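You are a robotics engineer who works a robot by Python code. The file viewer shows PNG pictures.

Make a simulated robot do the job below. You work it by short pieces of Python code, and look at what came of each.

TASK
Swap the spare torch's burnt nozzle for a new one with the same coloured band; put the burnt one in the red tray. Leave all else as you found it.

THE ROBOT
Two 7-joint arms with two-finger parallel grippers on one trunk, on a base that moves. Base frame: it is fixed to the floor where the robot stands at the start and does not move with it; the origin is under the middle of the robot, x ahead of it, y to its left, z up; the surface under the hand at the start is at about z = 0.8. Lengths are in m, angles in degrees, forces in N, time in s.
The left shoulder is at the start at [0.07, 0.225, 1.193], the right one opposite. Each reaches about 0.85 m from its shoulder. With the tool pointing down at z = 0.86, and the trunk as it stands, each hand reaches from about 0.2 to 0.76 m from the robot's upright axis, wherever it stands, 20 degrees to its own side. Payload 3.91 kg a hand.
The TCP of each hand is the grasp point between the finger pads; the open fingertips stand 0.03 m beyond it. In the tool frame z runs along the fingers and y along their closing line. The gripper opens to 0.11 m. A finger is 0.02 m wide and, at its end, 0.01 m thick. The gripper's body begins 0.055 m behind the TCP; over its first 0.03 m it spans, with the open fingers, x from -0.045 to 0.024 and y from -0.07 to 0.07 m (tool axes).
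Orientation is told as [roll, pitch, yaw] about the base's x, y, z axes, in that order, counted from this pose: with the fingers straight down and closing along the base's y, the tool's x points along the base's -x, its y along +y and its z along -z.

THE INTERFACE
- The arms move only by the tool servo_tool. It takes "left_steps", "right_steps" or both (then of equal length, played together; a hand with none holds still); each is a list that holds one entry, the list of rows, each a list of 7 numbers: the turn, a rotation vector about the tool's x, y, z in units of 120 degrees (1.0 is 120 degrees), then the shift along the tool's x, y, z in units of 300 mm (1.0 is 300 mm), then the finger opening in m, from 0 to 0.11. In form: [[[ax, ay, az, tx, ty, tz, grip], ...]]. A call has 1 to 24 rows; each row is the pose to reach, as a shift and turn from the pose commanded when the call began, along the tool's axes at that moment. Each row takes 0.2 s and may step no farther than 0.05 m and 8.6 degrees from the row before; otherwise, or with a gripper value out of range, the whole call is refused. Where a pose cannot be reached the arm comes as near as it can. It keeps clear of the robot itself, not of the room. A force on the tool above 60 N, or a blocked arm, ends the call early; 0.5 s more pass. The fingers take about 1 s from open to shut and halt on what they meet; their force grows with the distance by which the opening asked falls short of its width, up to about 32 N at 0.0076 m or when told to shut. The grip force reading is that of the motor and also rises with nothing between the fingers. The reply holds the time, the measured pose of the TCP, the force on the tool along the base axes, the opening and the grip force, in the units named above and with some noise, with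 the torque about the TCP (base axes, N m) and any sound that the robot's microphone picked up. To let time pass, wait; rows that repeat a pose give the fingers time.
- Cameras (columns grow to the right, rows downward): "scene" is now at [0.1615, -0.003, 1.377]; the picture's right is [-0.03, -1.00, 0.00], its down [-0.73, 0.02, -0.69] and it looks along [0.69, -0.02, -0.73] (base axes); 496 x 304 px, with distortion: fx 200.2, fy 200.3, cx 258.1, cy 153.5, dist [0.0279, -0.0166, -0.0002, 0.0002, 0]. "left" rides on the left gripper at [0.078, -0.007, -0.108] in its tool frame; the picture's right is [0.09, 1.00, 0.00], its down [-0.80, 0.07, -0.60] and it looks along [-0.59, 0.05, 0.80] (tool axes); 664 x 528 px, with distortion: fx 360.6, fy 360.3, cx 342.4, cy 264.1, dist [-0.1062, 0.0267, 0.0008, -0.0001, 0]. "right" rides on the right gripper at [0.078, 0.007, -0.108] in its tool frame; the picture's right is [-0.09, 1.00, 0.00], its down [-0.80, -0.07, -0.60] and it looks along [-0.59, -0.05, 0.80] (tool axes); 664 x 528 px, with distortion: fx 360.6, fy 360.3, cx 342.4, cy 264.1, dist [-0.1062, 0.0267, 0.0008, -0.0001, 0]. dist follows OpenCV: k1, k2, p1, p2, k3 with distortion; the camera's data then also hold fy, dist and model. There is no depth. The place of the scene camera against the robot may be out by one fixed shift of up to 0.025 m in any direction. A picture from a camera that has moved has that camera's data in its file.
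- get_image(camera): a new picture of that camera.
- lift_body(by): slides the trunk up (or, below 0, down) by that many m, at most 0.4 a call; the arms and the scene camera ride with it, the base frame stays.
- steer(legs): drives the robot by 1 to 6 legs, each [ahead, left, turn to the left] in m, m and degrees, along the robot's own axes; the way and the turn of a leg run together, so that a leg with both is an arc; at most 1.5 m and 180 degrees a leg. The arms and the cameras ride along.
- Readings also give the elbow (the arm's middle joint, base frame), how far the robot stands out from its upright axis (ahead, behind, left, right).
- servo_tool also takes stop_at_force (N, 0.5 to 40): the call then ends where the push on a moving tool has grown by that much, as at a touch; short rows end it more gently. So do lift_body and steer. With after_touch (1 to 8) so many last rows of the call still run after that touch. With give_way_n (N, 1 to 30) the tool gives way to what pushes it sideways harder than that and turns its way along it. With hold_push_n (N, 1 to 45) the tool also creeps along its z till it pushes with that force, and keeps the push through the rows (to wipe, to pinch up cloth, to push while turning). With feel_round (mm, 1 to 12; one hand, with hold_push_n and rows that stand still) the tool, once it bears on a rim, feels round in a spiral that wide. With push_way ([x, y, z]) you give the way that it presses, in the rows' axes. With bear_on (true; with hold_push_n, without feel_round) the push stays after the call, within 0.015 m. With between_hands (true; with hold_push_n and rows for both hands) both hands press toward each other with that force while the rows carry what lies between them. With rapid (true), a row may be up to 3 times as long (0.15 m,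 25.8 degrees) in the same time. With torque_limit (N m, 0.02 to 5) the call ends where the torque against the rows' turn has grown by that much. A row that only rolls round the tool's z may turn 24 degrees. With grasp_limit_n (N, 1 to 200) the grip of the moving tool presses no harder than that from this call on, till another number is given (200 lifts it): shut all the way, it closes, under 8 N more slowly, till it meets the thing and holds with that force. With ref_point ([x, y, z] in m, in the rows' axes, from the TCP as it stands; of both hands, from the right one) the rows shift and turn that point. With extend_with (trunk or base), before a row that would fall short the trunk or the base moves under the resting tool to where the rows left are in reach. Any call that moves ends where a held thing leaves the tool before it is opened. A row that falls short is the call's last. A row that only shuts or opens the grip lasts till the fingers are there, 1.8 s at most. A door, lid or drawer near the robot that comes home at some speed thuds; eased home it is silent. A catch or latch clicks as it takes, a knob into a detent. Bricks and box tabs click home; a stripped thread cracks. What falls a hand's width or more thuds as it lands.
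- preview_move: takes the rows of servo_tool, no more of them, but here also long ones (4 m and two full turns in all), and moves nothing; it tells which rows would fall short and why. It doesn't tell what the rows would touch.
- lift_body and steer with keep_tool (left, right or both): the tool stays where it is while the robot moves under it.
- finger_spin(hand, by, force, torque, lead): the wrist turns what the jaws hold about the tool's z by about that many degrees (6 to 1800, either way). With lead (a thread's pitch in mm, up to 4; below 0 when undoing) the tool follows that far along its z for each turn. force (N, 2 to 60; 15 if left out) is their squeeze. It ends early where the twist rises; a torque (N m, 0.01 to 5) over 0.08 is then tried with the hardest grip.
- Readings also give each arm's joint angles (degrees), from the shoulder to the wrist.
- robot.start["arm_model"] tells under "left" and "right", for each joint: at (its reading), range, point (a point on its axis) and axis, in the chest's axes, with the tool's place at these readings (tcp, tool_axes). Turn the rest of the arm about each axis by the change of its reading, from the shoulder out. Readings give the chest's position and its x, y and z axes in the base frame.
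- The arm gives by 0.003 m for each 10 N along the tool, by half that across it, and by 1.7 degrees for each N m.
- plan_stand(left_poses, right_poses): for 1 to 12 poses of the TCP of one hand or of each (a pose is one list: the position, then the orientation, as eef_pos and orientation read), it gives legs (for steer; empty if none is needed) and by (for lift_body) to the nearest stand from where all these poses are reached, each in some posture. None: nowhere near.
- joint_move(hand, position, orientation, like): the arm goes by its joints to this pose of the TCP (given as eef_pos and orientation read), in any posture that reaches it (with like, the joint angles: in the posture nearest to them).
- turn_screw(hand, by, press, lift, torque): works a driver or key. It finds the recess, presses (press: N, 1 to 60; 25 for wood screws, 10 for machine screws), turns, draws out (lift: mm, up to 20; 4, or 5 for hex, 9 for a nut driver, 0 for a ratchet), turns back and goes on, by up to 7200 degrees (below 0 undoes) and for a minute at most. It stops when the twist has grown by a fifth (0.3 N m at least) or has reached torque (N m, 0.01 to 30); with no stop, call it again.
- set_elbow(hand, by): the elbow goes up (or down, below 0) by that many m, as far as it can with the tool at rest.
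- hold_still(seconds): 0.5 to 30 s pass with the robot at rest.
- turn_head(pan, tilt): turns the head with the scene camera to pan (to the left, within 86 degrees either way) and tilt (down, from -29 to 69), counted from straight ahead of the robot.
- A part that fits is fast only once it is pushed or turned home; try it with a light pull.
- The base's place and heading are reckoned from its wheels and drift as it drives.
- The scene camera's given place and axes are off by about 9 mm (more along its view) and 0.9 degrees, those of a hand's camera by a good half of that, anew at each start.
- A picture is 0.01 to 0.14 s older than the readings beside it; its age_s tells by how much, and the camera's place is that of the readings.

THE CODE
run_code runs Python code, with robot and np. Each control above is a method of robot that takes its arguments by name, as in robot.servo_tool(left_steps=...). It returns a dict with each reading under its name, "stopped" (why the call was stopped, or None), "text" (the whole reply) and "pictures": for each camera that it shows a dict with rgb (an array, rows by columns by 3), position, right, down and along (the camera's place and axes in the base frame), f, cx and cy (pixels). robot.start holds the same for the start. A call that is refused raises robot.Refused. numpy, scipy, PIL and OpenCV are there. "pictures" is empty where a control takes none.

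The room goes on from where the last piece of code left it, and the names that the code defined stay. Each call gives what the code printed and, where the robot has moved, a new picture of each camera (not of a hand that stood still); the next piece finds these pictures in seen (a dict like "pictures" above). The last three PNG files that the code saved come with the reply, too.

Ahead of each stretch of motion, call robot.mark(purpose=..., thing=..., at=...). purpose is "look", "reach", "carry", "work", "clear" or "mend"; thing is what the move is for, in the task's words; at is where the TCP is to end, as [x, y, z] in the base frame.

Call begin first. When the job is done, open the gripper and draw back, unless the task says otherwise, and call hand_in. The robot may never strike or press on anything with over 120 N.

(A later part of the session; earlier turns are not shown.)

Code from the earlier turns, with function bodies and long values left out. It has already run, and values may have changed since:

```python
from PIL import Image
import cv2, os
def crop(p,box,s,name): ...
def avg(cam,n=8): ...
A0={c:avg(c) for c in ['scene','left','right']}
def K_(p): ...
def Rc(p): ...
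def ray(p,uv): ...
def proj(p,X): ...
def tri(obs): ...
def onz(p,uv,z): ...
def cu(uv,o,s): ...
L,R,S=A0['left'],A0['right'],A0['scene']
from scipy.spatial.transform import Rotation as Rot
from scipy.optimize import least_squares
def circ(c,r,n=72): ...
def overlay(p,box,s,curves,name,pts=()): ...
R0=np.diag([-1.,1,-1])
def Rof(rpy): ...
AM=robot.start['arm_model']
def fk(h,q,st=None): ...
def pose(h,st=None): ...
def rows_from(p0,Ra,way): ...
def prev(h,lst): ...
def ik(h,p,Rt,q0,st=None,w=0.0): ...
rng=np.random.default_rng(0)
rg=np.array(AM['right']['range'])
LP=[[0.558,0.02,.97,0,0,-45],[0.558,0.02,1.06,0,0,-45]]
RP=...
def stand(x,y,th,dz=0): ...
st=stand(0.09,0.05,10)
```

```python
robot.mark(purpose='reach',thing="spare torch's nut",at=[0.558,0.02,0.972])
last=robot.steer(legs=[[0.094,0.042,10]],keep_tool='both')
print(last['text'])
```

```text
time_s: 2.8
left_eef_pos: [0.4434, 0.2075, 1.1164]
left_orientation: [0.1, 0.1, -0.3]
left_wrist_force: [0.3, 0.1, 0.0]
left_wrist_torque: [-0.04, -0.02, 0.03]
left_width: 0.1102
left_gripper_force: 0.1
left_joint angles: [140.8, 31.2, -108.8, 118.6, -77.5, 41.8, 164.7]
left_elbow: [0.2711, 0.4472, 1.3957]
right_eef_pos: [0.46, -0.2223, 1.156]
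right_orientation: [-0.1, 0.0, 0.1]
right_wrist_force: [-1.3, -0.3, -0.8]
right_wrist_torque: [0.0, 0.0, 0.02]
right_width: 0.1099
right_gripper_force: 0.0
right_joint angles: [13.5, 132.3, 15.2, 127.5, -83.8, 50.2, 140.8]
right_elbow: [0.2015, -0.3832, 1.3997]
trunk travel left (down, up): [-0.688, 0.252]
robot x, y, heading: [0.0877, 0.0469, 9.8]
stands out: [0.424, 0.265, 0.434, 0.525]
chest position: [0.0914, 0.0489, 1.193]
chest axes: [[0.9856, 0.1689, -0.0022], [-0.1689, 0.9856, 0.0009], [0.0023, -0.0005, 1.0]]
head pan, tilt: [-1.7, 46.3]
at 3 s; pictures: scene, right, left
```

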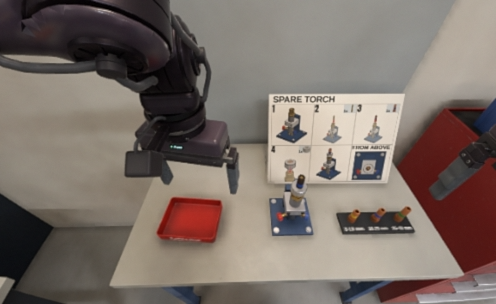

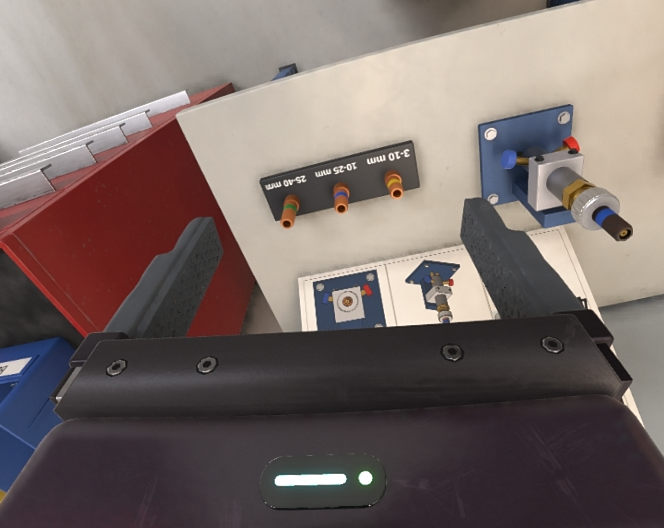

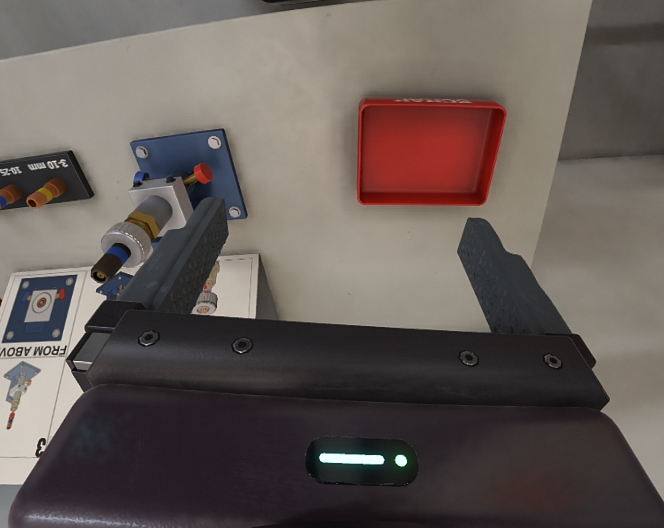

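```python
np.set_printoptions(precision=4,suppress=True,linewidth=160)
V={}
def snap(name,cam,n=6):
    ims=[];ps=[];os_=[];cams=[]
    for i in range(n):
        r=robot.get_image(camera=cam);p=r['pictures'][cam]
        ims.append(np.asarray(p['rgb']).astype(float));cams.append(p)
    p=dict(p);p['rgb']=np.mean(ims,0).round().astype(np.uint8)
    for k in ['position','right','down','along']: p[k]=np.mean([c[k] for c in cams],0)
    p['cam']=cam;p['state']={k:v for k,v in last.items() if k!='pictures'}
    V[name]=p;return p
snap('L1','left');snap('R1','right');snap('S1','scene')
print(robot.get_image(camera='left').keys())
def path(h,targets,g=None,vmax=0.035,amax=7.0,g0=None,minrows=2,start=None):
    # smooth, eased path through targets [(pos,R),...]
    from scipy.spatial.transform import Slerp
    p0,Ra=start or pose(h)
    Ps=[p0]+[np.array(t[0],float) for t in targets];Rs=[Ra]+[t[1] for t in targets]
    d=[max(np.linalg.norm(Ps[i+1]-Ps[i])/vmax,np.degrees(Rot.from_matrix(Rs[i].T@Rs[i+1]).magnitude())/amax,1e-3) for i in range(len(targets))]
    s=np.r_[0,np.cumsum(d)];n=max(minrows,int(np.ceil(s[-1]+1)))
    w=np.ones(n);w[0]=w[-1]=.5;u=np.cumsum(w)/w.sum()*s[-1];u[-1]=s[-1]
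    sl=Slerp(s,Rot.from_matrix(np.array(Rs)));Ps=np.array(Ps)
    g0=g if g0 is None else g0
    way=[(np.array([np.interp(x,s,Ps[:,k]) for k in range(3)]),sl(min(x,s[-1])).as_matrix(),g0+(g-g0)*min(1,1.3*(i+1)/n)) for i,x in enumerate(u)]
    return rows_from(p0,Ra,way)
def show(h,r=None):
    r=r or last
    print('t',r['time_s'],'stopped:',r['stopped'],'|',h,r[h+'_eef_pos'],r[h+'_orientation'],'F',r[h+'_wrist_force'],'T',r[h+'_wrist_torque'],'w',r[h+'_width'],r[h+'_gripper_force'],'q',r[h+'_joint angles'])
    ex=[k for k in r if k not in robot.start]
    for k in ex: print('   ',k,r[k])
def go(h,targets,g,check=True,opts={},**kw):
    global last
    rows=path(h,targets,g,**kw)
    if check:
        t=robot.preview_move(**{h+'_steps':[rows]})['text']
        if 'fall short' in t and 'would fall short' in t: print('NOT RUN',t);return None
    last=robot.servo_tool(**{h+'_steps':[rows]},**opts);show(h);return last
robot.mark(purpose='reach',thing="spare torch's nut",at=[0.556,0.018,1.055])
go('left',[([0.50,0.11,1.095],Rof([0,0,-45]))],0.085,g0=0.11)
snap('L2','left');Image.fromarray(V['L2']['rgb']).save('a.png')
go('left',[([0.556,0.018,1.055],Rof([0,0,-90]))],0.062,g0=0.085)
snap('L3','left');
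crop(V['S1'],(260,85,410,245),7,'b.png')
```

```text
dict_keys(['stopped', 'text', 'taken', 'pictures'])
t 5.1 stopped: None | left [0.5014, 0.1098, 1.0944] [0.1, -0.1, -44.9] F [0.2, 0.5, 0.0] T [-0.04, 0.01, 0.01] w 0.0857 0.0 q [140.4, 9.0, -115.7, 102.7, -62.0, 44.7, 128.9]
    left joints allow a turn about the tool's z of [330.0, -50.0]
t 7.2 stopped: None | left [0.5561, 0.0182, 1.0551] [-0.4, 0.2, -90.1] F [-0.3, -0.4, -0.2] T [0.03, 0.0, 0.01] w 0.0629 0.0 q [137.0, -13.2, -124.6, 81.6, -48.4, 51.6, 90.2]
    left joints allow a turn about the tool's z of [0.0, -100.0]
at 7 s; pictures: scene, left, a.png, b.png
```

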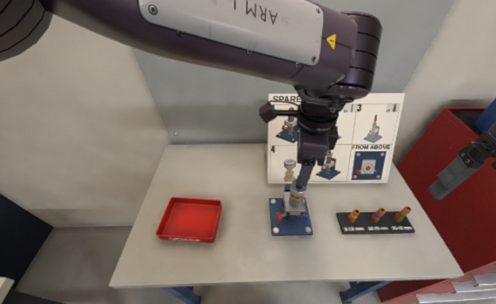

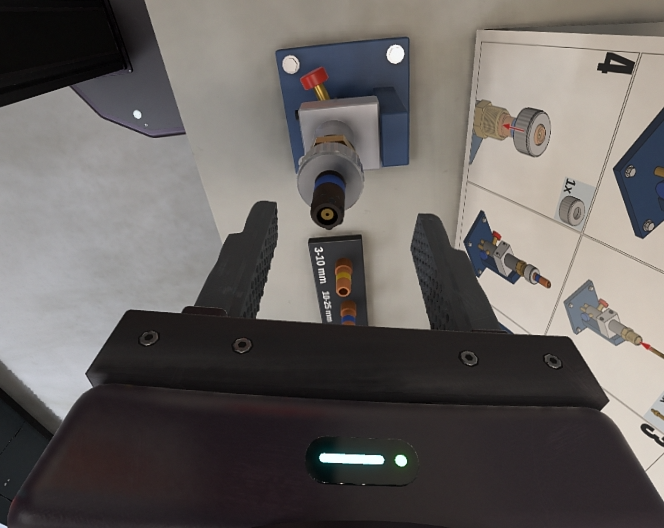

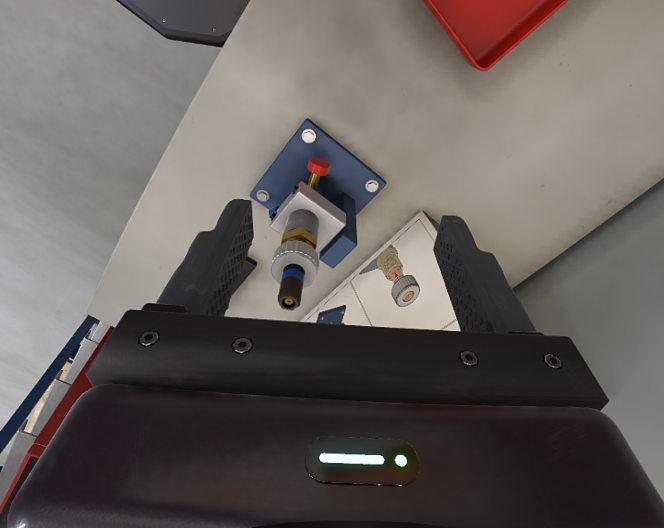

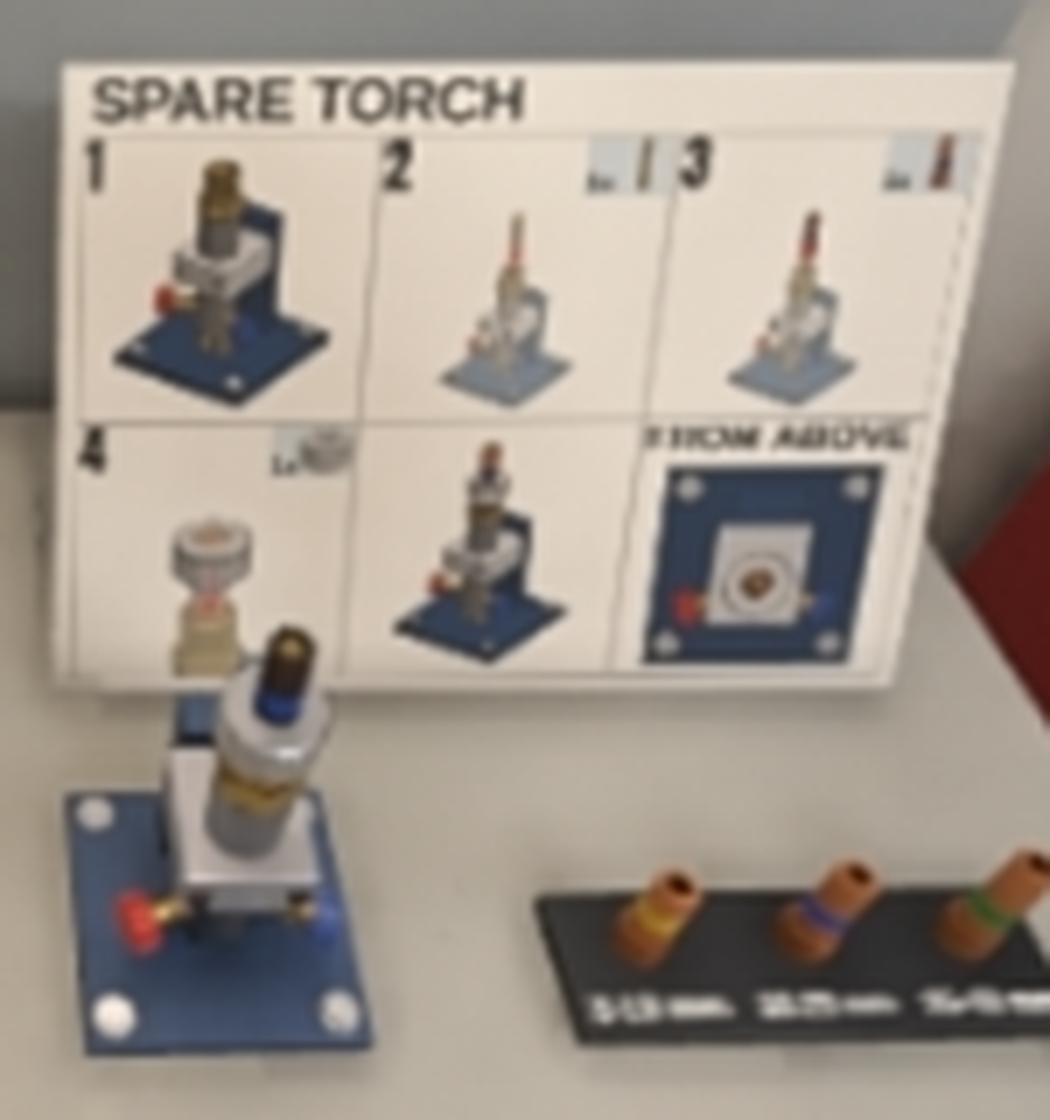

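```python
def mosaic(items,name,half=14,s=10,cols=4):
    from PIL import ImageDraw
    W=2*half*s;rowsn=(len(items)+cols-1)//cols
    M=Image.new('RGB',(cols*W,rowsn*W))
    for i,(v,k,uv) in enumerate(items):
        im=V[v]['rgb']
        A=np.array([[1/s,0,uv[0]-(W/2-.5)/s],[0,1/s,uv[1]-(W/2-.5)/s]])
        t=cv2.warpAffine(im,A,(W,W),flags=cv2.INTER_CUBIC|cv2.WARP_INVERSE_MAP)
        t=Image.fromarray(t);d=ImageDraw.Draw(t)
        c=W//2
        for a,b in [((c-14,c),(c-4,c)),((c+4,c),(c+14,c)),((c,c-14),(c,c-4)),((c,c+4),(c,c+14))]: d.line([a,b],fill=(0,255,0))
        d.text((3,3),f'{v} {k} {uv[0]:.1f},{uv[1]:.1f}',fill=(255,0,255))
        M.paste(t,((i%cols)*W,(i//cols)*W))
    M.save(name)
def blob(v,uv,kind,half=14,s=8):
    im=V[v]['rgb'];W=2*half*s
    A=np.array([[1/s,0,uv[0]-(W/2-.5)/s],[0,1/s,uv[1]-(W/2-.5)/s]])
    t=cv2.warpAffine(im,A,(W,W),flags=cv2.INTER_CUBIC|cv2.WARP_INVERSE_MAP).astype(float)
    if kind=='bolt': m=t[...,0]>115
    elif kind=='brass':
        f=t[...,0]+t[...,1]-2*t[...,2];m=f>0.5*f[W//2-4*s:W//2+4*s,W//2-4*s:W//2+4*s].max()
    elif kind=='hole':
        f=t[...,0];m=f<0.5*(f[W//2,W//2]+np.percentile(f[W//2-6*s:W//2+6*s,W//2-6*s:W//2+6*s],85))
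    cs,_=cv2.findContours(m.astype(np.uint8),cv2.RETR_LIST,cv2.CHAIN_APPROX_NONE)
    cs=[c for c in cs if len(c)>20 and cv2.pointPolygonTest(cv2.convexHull(c),(W/2,W/2),False)>0]
    c=(min if kind=='hole' else max)(cs,key=cv2.contourArea)
    M=cv2.moments(cv2.convexHull(c));return tuple(A@np.array([M['m10']/M['m00'],M['m01']/M['m00'],1]))
OB={}
def add(v,k,uv,kind=None,**kw):
    OB[(v,k)]=blob(v,uv,kind,**kw) if kind else tuple(uv)
for v,k,uv,kind in [('L1','tip',(100,275),'brass'),('L2','tip',(288,301),'brass'),('L3','tip',(327,214),'brass'),('R1','tip',(624,233),'brass'),
 ('L1','bFL',(214,142),'bolt'),('L2','bFL',(309,135),'bolt'),('L3','bFL',(291,64),'bolt'),('R1','bFL',(564,118),'bolt'),
 ('L1','bBL',(234,212),'bolt'),('L2','bBL',(372,185),'bolt'),('L3','bBL',(395,54),'bolt'),('R1','bBR',(493,199),'bolt'),
 ('L1','bFR',(141,152),'bolt'),('L2','bFR',(263,196),'bolt'),('R1','bFR',(490,134),'bolt'),
 ('L1','yel',(32,203),'hole'),('L3','yel',(343,291),'hole'),('R1','yel',(396,193),'hole'),('R1','blu',(341,208),'hole'),('R1','grn',(287,224),'hole')]:
    add(v,k,uv,kind)
mosaic([(v,k,uv) for (v,k),uv in OB.items()],'a.png',cols=5)
for k in ['tip','bFL','bBL','bFR','yel']:
    print(k,tri([(V[v],uv) for (v,kk),uv in OB.items() if kk==k and v[0]=='L']))
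crop(V['L3'],(455,30,664,440),3,'b.png')
```

```text
tip (array([0.5509, 0.0171, 1.0088]), [np.float64(4.06), np.float64(0.54), np.float64(4.57)])
bFL (array([0.5074, 0.0555, 0.8024]), [np.float64(4.22), np.float64(0.95), np.float64(4.55)])
bBL (array([0.6006, 0.0755, 0.8061]), [np.float64(10.0), np.float64(2.36), np.float64(7.65)])
bFR (array([ 0.5242, -0.0379,  0.8048]), [np.float64(1.92), np.float64(1.92)])
yel (array([ 0.572 , -0.1564,  0.8624]), [np.float64(3.85), np.float64(3.85)])
at 7 s; pictures: a.png, b.png
```

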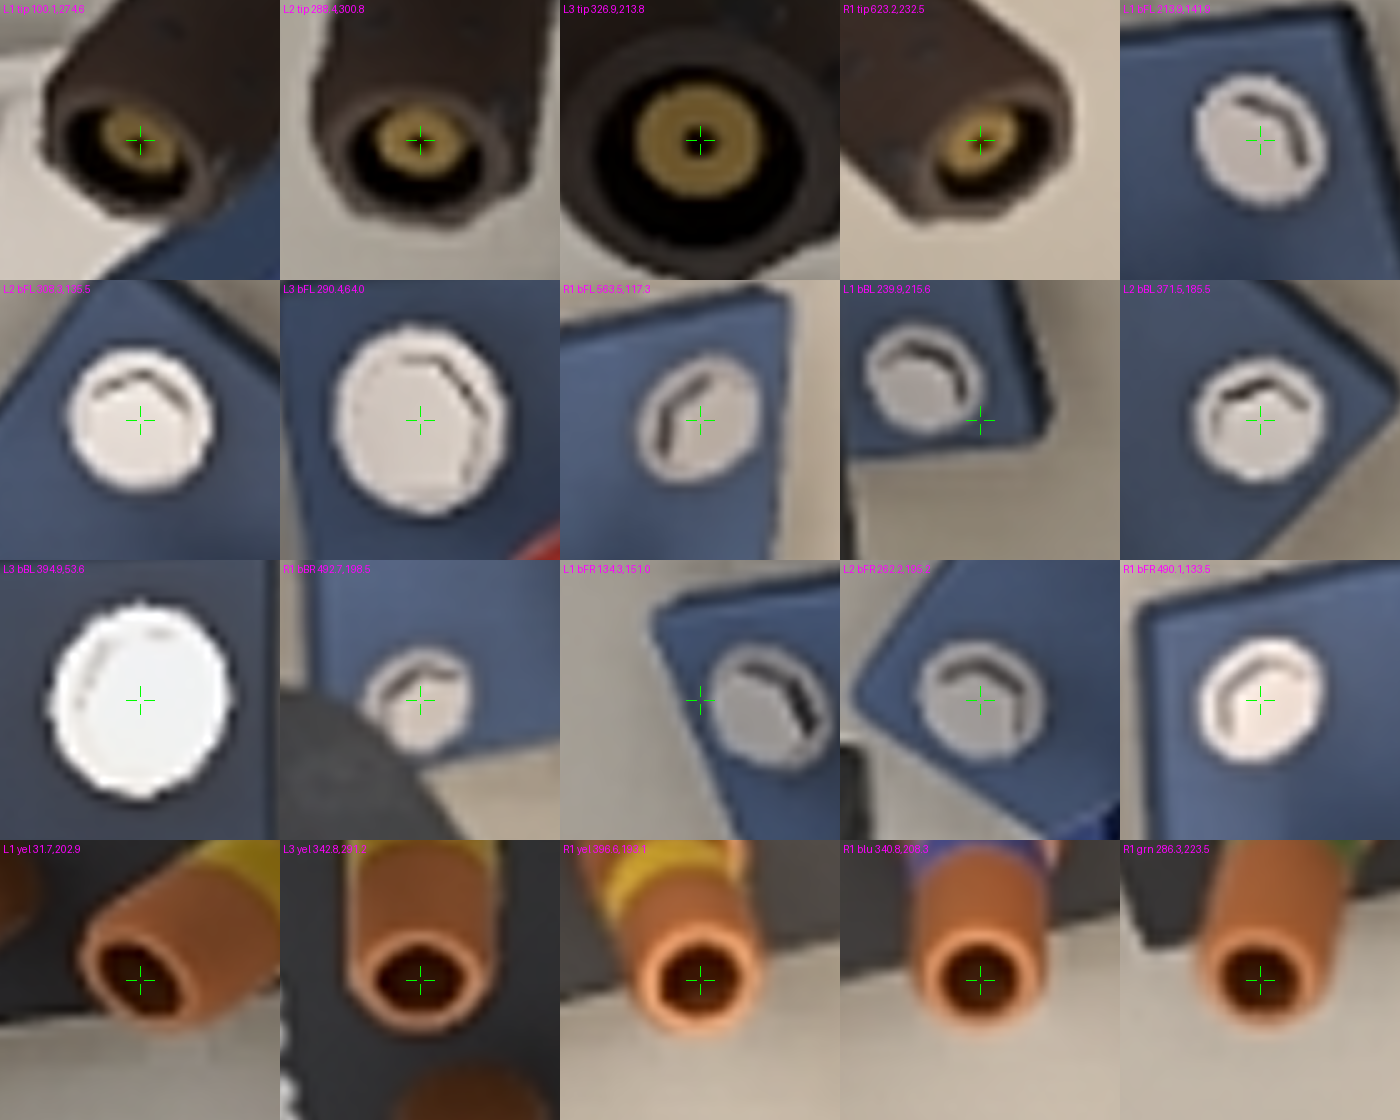

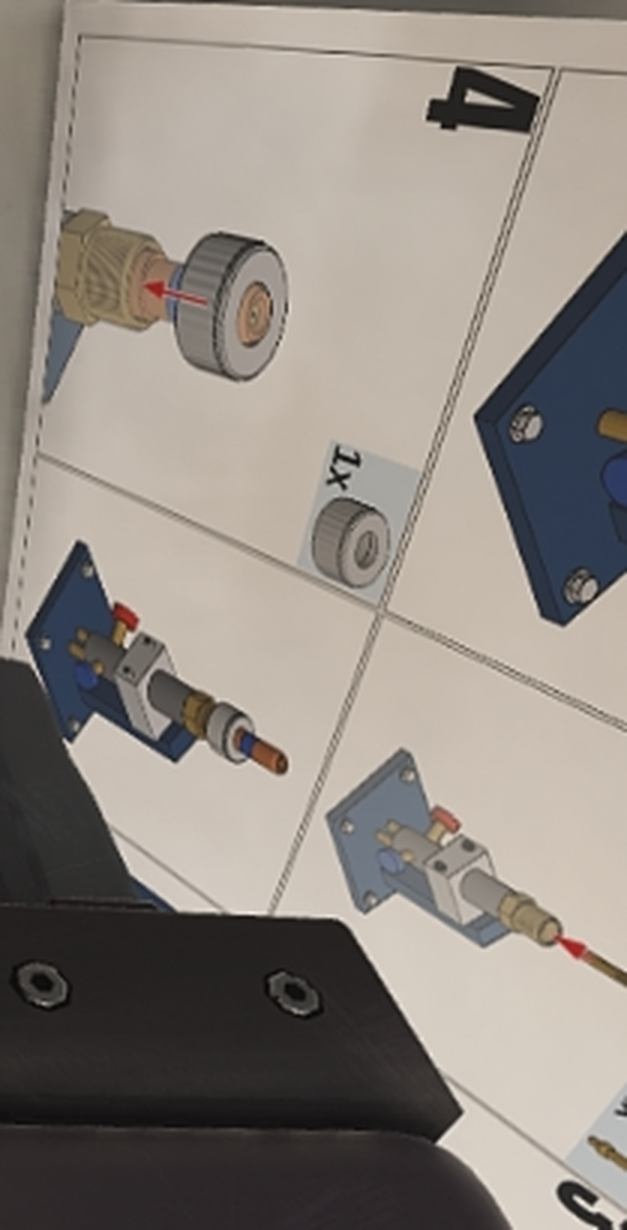

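```python
add('L1','bBL',(234.3,211.4));add('L1','bFR',(141.2,151.7))
crop(V['L3'],(200,130,480,330),5,'a.png')
crop(V['L2'],(170,170,520,330),4,'b.png')
mosaic([('L3','s',(148.5,338.3)),('L3','s',(242,345.3)),('L3','s',(468.7,358.2)),('L3','s',(553,361)),('R1','s',(116,367)),('R1','s',(206.5,365)),('R1','s',(452,352.5)),('R1','s',(551.5,344.5)),
('L1','f',(223,198)),('L1','f',(468,218)),('L2','f',(250,200)),('L2','f',(441,215)),('L3','f',(276,202)),('L3','f',(417,213)),('R1','f',(213,217)),('R1','f',(465,198))],'c.png')
```

```text
at 7 s; pictures: a.png, b.png, c.png
```

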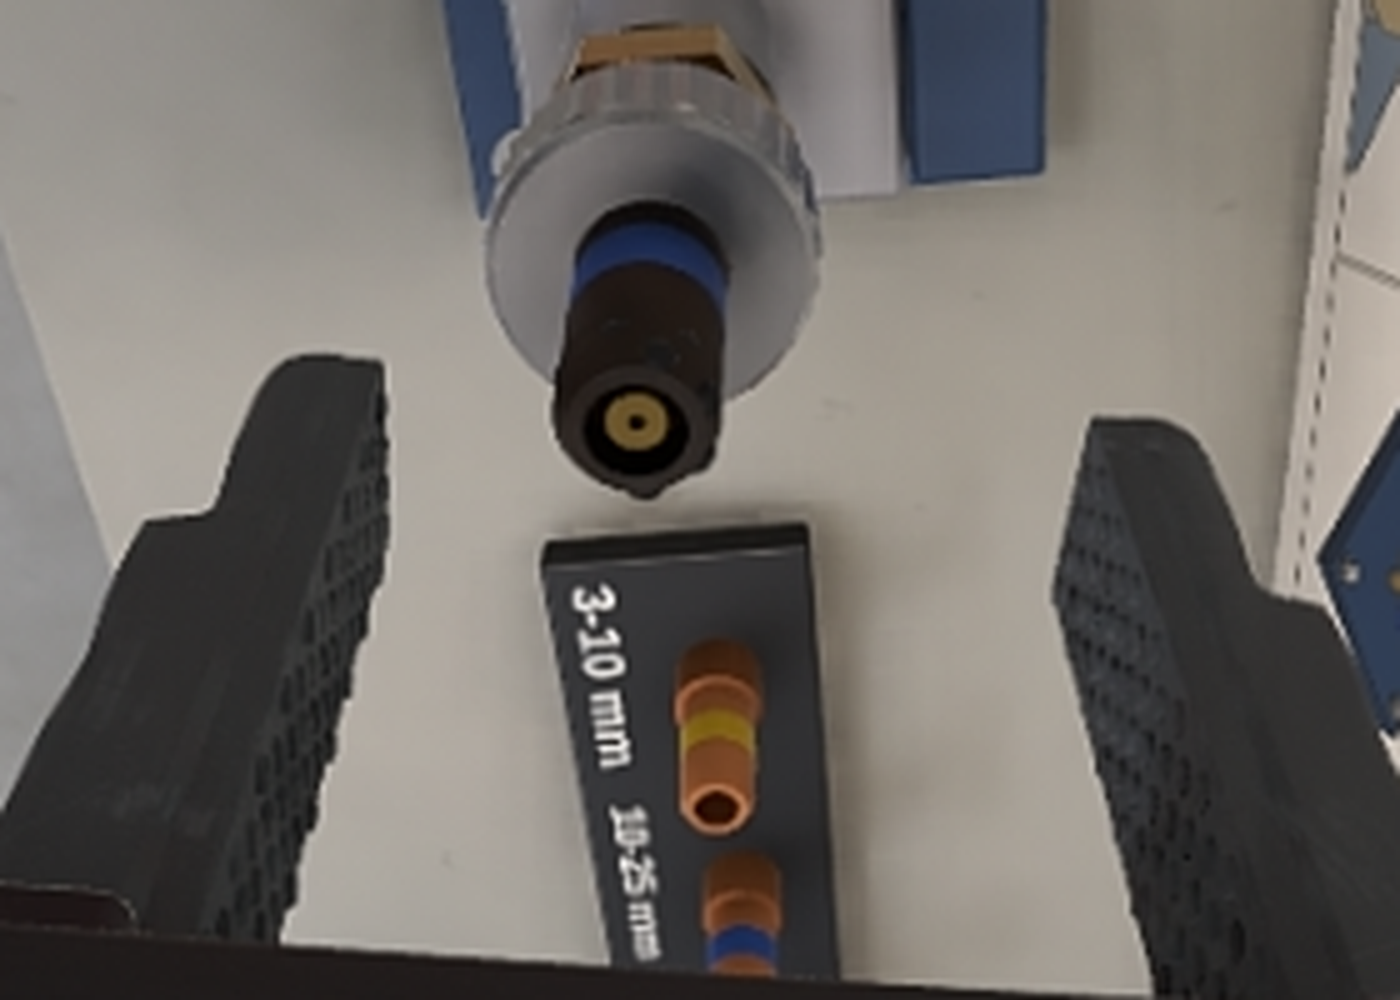

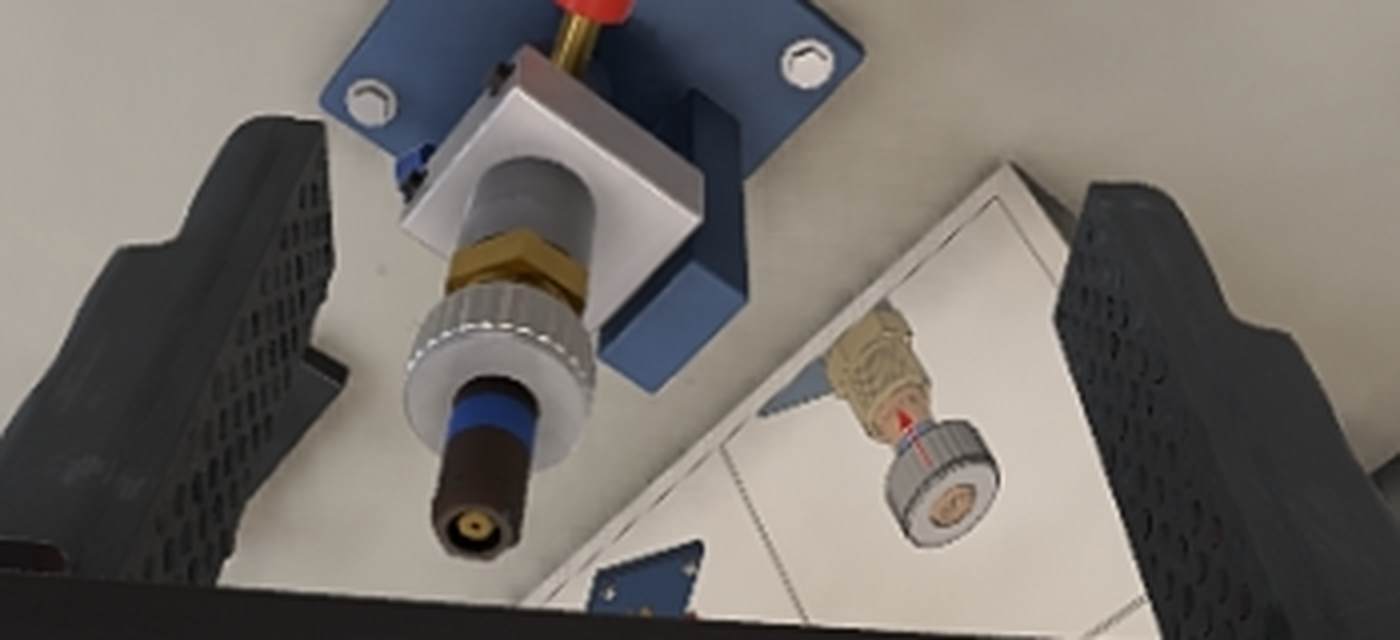

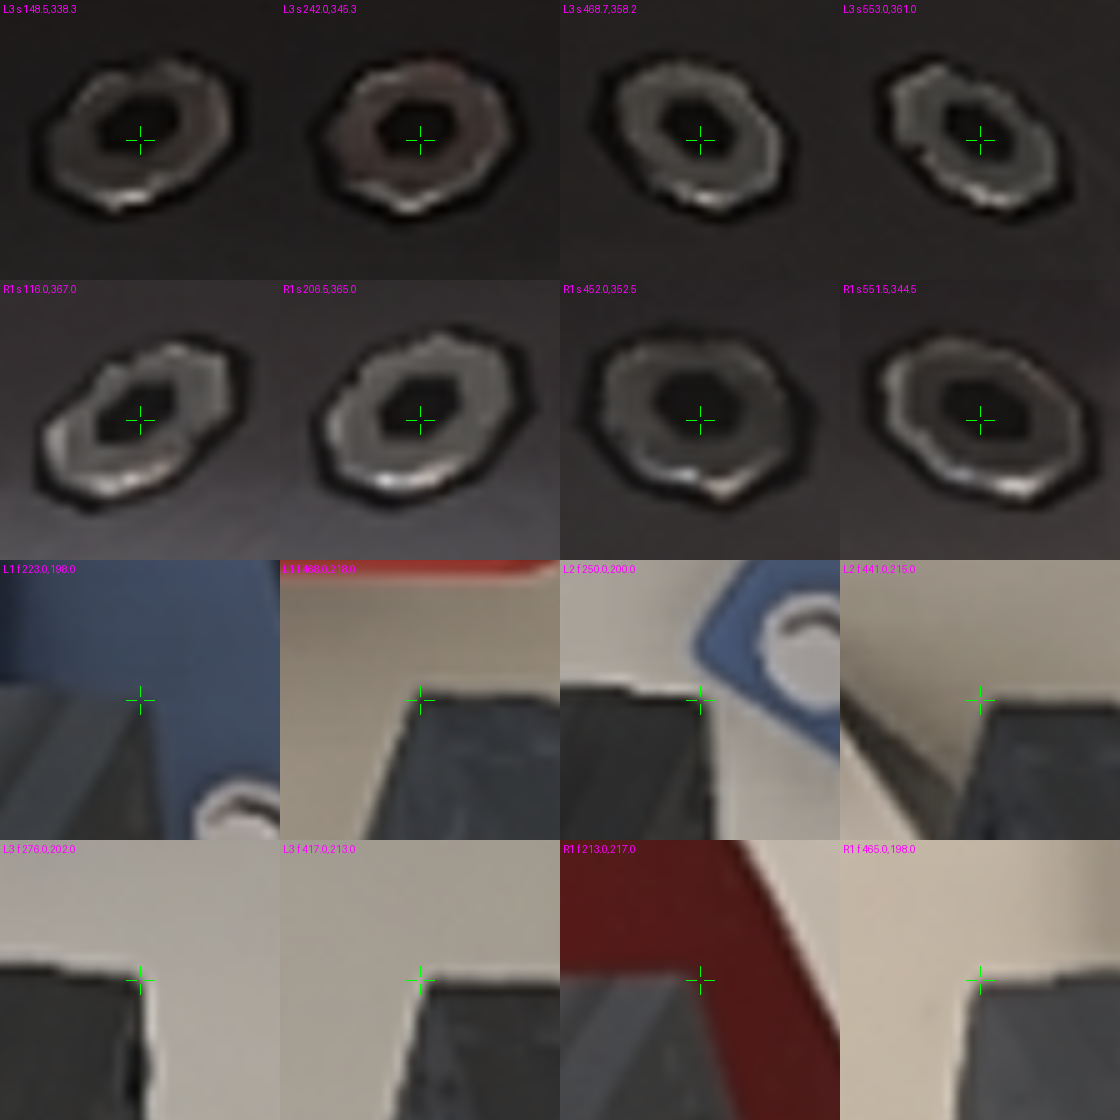

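```python
# nominal mounts in tool frame
NOM={}
for h in ['left','right']:
    p0,Ra=pose(h,robot.start);p=robot.start['pictures'][h]
    U,_,Vt=np.linalg.svd(Rc(p));NOM[h]=(Ra.T@(p['position']-p0),Ra.T@U@Vt);print(NOM[h][0])
for v in ['L1','L2','L3','R1']:
    p=V[v];p0,Ra=pose(p['cam'],p['state']);print(v,Ra.T@(p['position']-p0),Rot.from_matrix(NOM[p['cam']][1].T@Ra.T@Rc(p)).as_rotvec(degrees=True))
SC={'left':[(148.3,337.1),(241.7,344.2),(468.6,357.1),(552.9,360.2)],'right':[(115.6,366.3),(206.3,363.8),(451.8,351.2),(552.0,343.4)]}
FG=[('left',.1102,(224.2,197.8),(467.3,217.3)),('left',.0857,(251.0,199.9),(442.0,215.0)),('left',.0629,(276.2,202.0),(417.7,213.0)),('right',.1099,(211.7,216.1),(464.2,198.3))]
def camof(h,x,base=None):
    t,Rm=NOM[h] if base is None else (base['position'],Rc(base))
    R2=Rm@Rot.from_rotvec(np.radians(x[3:6])).as_matrix()
    p=dict(base or A0[h]);p.update(position=t+Rm@x[:3]/1000,right=R2[:,0],down=R2[:,1],along=R2[:,2]);return p
CAL={};PT={};VC={}
def BA(vs=0.5,va=0.12,quiet=False,fixed={}):
    views=sorted({v for v,k in OB});keys=sorted({k for v,k in OB if sum(kk==k for _,kk in OB)>1 or k in fixed})
    X0=[(tri([(V[v],uv) for (v,kk),uv in OB.items() if kk==k])[0] if k not in fixed else np.array(fixed[k][0]))*1000 for k in keys]
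    x0=np.r_[np.zeros(12),[8,0,28,24,-50,25,45],np.zeros(6*len(views)),np.ravel(X0)]
    def unpack(x):
        c={'left':x[:6],'right':x[6:12]};g=x[12:19];ve=x[19:19+6*len(views)].reshape(-1,6);X=x[19+6*len(views):].reshape(-1,3)/1000
        return c,g,ve,X
    def f(x):
        c,g,ve,X=unpack(x);r=[]
        cams={v:camof(V[v]['cam'],c[V[v]['cam']]+ve[i],V[v]) for i,v in enumerate(views)}
        for (v,k),uv in OB.items():
            if k in keys: r+=list((proj(cams[v],X[keys.index(k)])[0]-uv)/0.35)
        for h in c:
            cm=camof(h,c[h])
            r+=list(((proj(cm,np.array([[g[3],y,g[4]] for y in (-g[6],-g[5],g[5],g[6])])/1000)-SC[h])/0.6).ravel())
            r+=list(c[h]/[3,3,4,.4,.4,.4])
        for h,w,a,b in FG:
            cm=camof(h,c[h]);y=w*500+g[1]
            r+=list(((proj(cm,np.array([[g[0],-y,g[2]],[g[0],y,g[2]]])/1000)-[a,b])/0.6).ravel())
        r+=[(g[0]-8)/3,g[1]/1.5,(g[2]-29)/3,(g[3]-23)/4]
        r+=list((ve/[vs,vs,vs,va,va,va]).ravel())
        for k,(P_,sg) in fixed.items(): r+=list((X[keys.index(k)]-P_)/sg)
        return np.array(r)
    s=least_squares(f,x0);c,g,ve,X=unpack(s.x);sd=np.sqrt(np.diag(np.linalg.inv(s.jac.T@s.jac)))
    CAL.update(c);PT.update(dict(zip(keys,X)))
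    for i,v in enumerate(views): VC[v]=camof(V[v]['cam'],c[V[v]['cam']]+ve[i],V[v])
    print('chi2',2*s.cost,'dof',len(s.fun)-len(x0));print(c,sd[:12]);print('g',g)
    if not quiet: print(dict(zip(views,ve.round(2))))
    for i,k in enumerate(keys): print(k,X[i],sd[19+6*len(views)+3*i:][:3].round(1))
    return s
s=BA()
```

```text
[ 0.0777 -0.0076 -0.1079]
[ 0.0772  0.0062 -0.109 ]
L1 [ 0.0775 -0.0079 -0.1087] [0.1211 0.1203 0.0915]
L2 [ 0.0797 -0.0063 -0.1084] [ 0.0205 -0.0213 -0.0063]
L3 [ 0.0781 -0.006  -0.1079] [0.0191 0.0448 0.068 ]
R1 [ 0.0766  0.0063 -0.107 ] [ 0.0667  0.1543 -0.0489]
chi2 20.01095076059371 dof 48
{'left': array([-0.7351, -1.8514, -8.2967, -0.1609, -0.0179, -0.0089]), 'right': array([ 1.2738, -2.1511, -1.7777,  0.3447,  0.6742, -0.4074])} [0.3785 1.2934 1.7007 0.1212 0.1323 0.0789 0.3374 1.3042 1.684  0.1501 0.1298 0.0803]
g [  8.4942   0.5276  31.2138  20.9431 -60.9998  25.7665  46.9393]
{'L1': array([-0.06,  0.14, -0.04, -0.05, -0.07, -0.05]), 'L2': array([-0.24,  0.29, -0.1 , -0.06, -0.04,  0.04]), 'L3': array([-0.  , -0.51, -0.  ,  0.06,  0.05, -0.02]), 'R1': array([-0.07, -0.06,  0.04,  0.07, -0.03,  0.01])}
bBL [0.5969 0.0743 0.8079] [1.  0.9 3.1]
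bFL [0.504  0.0575 0.8078] [0.8 0.8 2.8]
bFR [ 0.5209 -0.0354  0.808 ] [0.8 0.8 2.7]
tip [0.5484 0.0171 1.0114] [0.5 0.6 2.2]
yel [ 0.5711 -0.1613  0.861 ] [0.9 0.9 2.6]
at 7 s; pictures: none, as the robot has not moved
```

```python
print([robot.get_image(camera='left')['pictures']['left']['position'] for i in range(3)])
Rs=[]
for p,h,st in [(V[v],V[v]['cam'],V[v]['state']) for v in ['L1','L2','L3','R1']]+[(robot.start['pictures'][h],h,robot.start) for h in ['left','right']]:
    M=pose(h,st)[1].T@Rc(p)
    if h=='right': M=np.diag([1,-1,1])@M@np.diag([-1,1,1])
    Rs.append(M)
Mn=Rot.from_matrix(np.array(Rs)).mean().as_matrix();print(Mn)
NOM['left']=(np.array([0.078,-0.0068,-0.108]),Mn);NOM['right']=(np.array([0.078,0.0068,-0.108]),np.diag([1,-1,1])@Mn@np.diag([-1,1,1]))
def tcp_of(p):
    t,M=NOM[p['cam']];U,_,Vt=np.linalg.svd(Rc(p));Rt=U@Vt@M.T;return p['position']-Rt@t,Rt
def rpy(Rt): return Rot.from_matrix(Rt@R0.T).as_euler('xyz',degrees=True)
def cpose(h):
    p=dict(robot.get_image(camera=h)['pictures'][h]);p['cam']=h;return tcp_of(p)
for v in ['L1','L2','L3']: a,b=tcp_of(V[v]);print(v,a,rpy(b))
s=BA(quiet=True)
t=PT['tip']
cs=[circ([t[0],t[1],z],r) for z,r in [(t[2]+.001,.0065),(0.976,.0185),(0.959,.019),(0.976,.0075),(0.898,.015)]]
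overlay(VC['L1'],(70,160,230,300),7,cs,'a.png');overlay(VC['R1'],(510,130,664,260),7,cs,'b.png');overlay(VC['L3'],(270,100,400,240),7,cs,'c.png')
```

```text
[array([0.551 , 0.0959, 1.1633]), array([0.551 , 0.0959, 1.1633]), array([0.551 , 0.0959, 1.1633])]
[[ 0.0882 -0.8006 -0.5926]
 [ 0.9961  0.0709  0.0524]
 [ 0.     -0.595   0.8038]]
L1 [0.4437 0.2065 1.117 ] [ 0.1774  0.1707 -0.3433]
L2 [0.5004 0.1111 1.0948] [  0.015   -0.1447 -44.9491]
L3 [0.5568 0.0182 1.055 ] [ -0.3882   0.1619 -90.1691]
chi2 19.139429978722955 dof 48
{'left': array([-1.4896, -2.0808, -7.9437, -0.1412, -0.087 , -0.0277]), 'right': array([ 0.5145, -1.2776, -1.9528,  0.4276,  0.6162, -0.3862])} [0.3791 1.2927 1.7006 0.1213 0.1325 0.0789 0.3317 1.3046 1.6828 0.1499 0.1288 0.0803]
g [  9.0203   0.4688  31.4698  21.6487 -60.9077  25.6008  46.6405]
bBL [0.596  0.0736 0.808 ] [1.  0.9 3.1]
bFL [0.5033 0.0568 0.8079] [0.8 0.8 2.7]
bFR [ 0.5202 -0.0361  0.808 ] [0.8 0.8 2.7]
tip [0.5478 0.0165 1.0112] [0.5 0.6 2.2]
yel [ 0.5704 -0.162   0.8609] [0.9 0.9 2.6]
at 7 s; pictures: a.png, b.png, c.png
```

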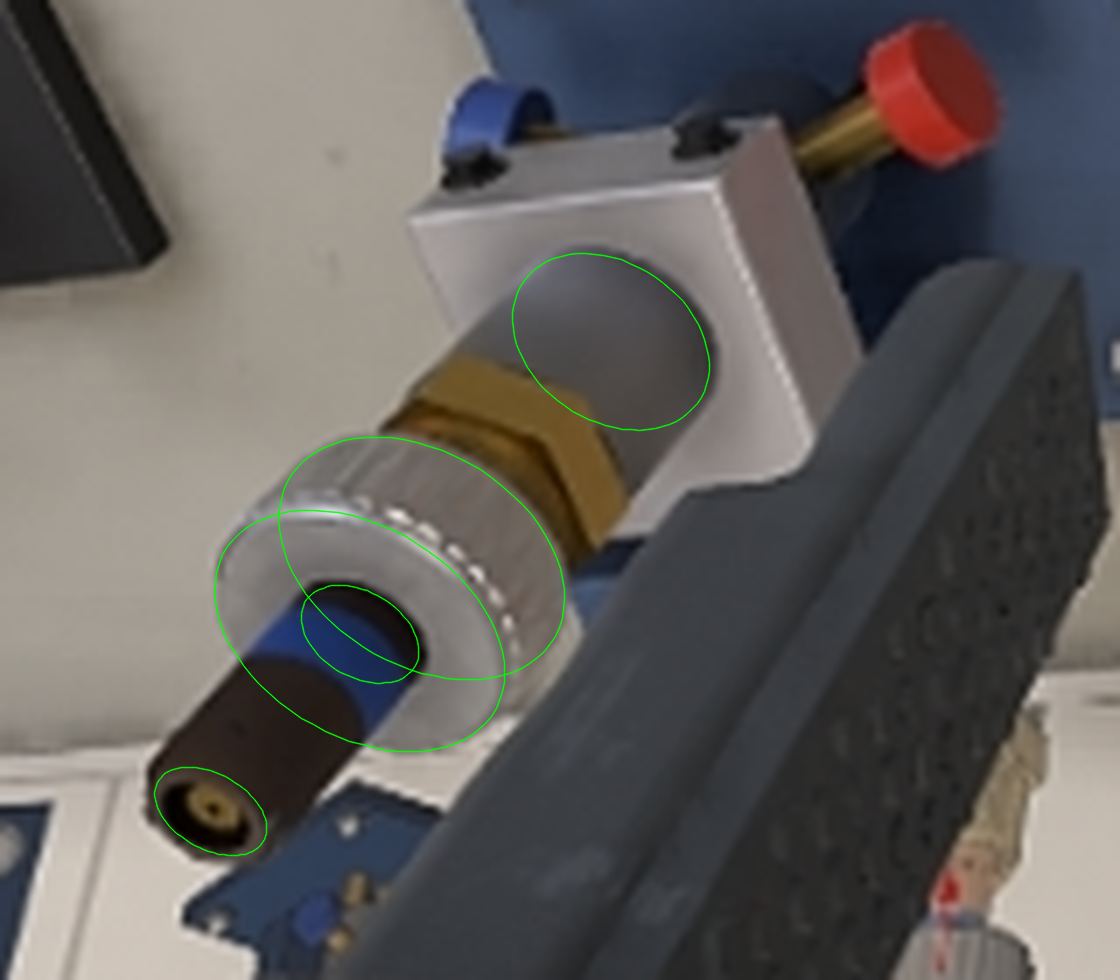

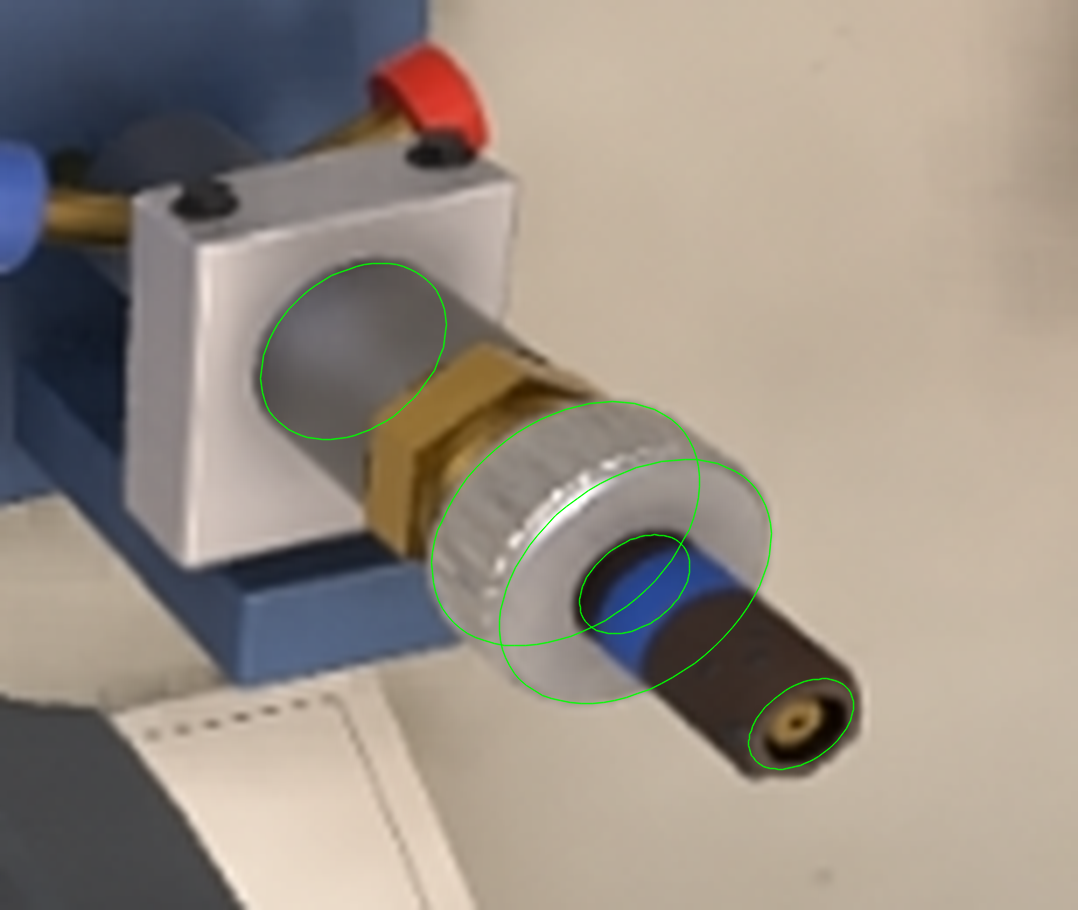

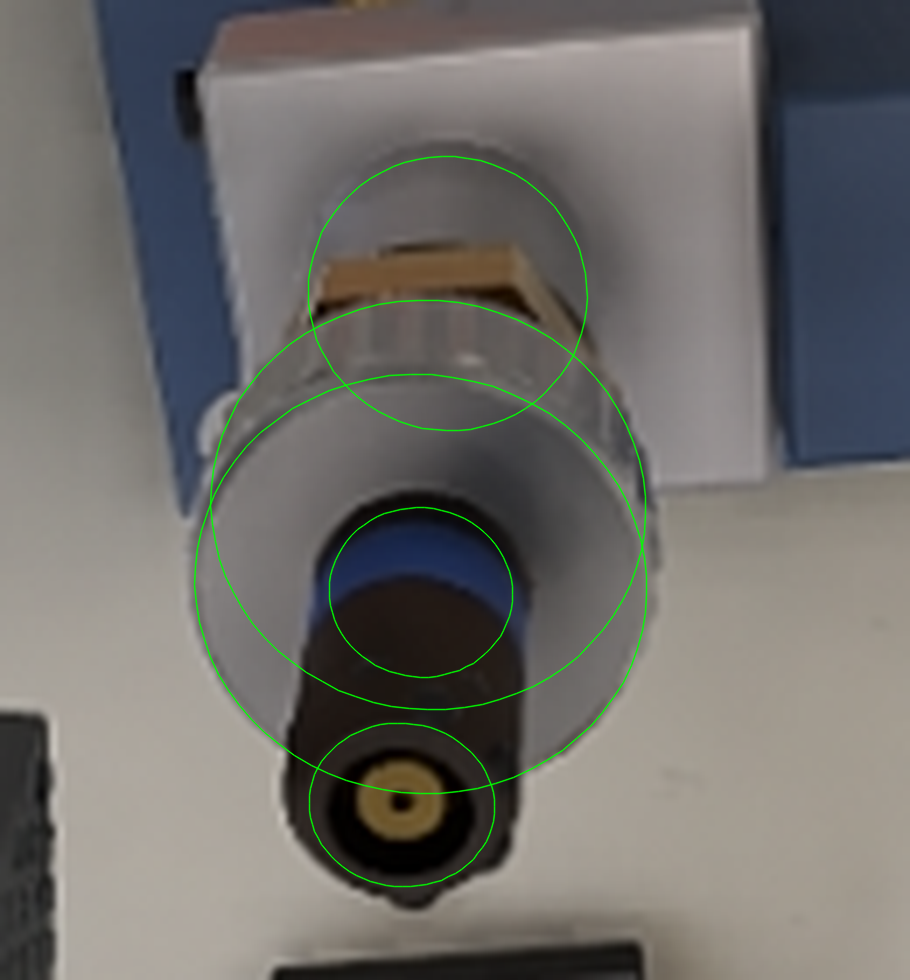

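```python
AX=np.array([0.548,0.0165])
robot.mark(purpose='reach',thing="spare torch's nut",at=[*AX,0.980])
go('left',[([*AX,1.02],Rof([0,0,-90])),([*AX,0.980],Rof([0,0,-90]))],0.054,g0=0.062,start=cpose('left'),vmax=0.02)
snap('L4','left');a,b=tcp_of(V['L4']);print(a,rpy(b))
snap('R2','right')
c=camof('left',CAL['left'],V['L4'])
overlay(c,(240,130,440,340),5,cs,'a.png')
crop(V['R2'],(510,130,664,260),7,'b.png')
```

```text
t 9.3 stopped: None | left [0.5457, 0.0168, 0.9812] [0.1, 0.0, -90.1] F [0.6, 0.4, -0.3] T [0.0, 0.03, 0.0] w 0.0557 0.0 q [127.9, -13.1, -124.2, 85.2, -48.6, 39.6, 92.1]
    left joints allow a turn about the tool's z of [30.0, -100.0]
[0.5451 0.0162 0.9816] [  0.2193   0.0708 -90.1549]
at 9 s; pictures: scene, left, a.png, b.png
```

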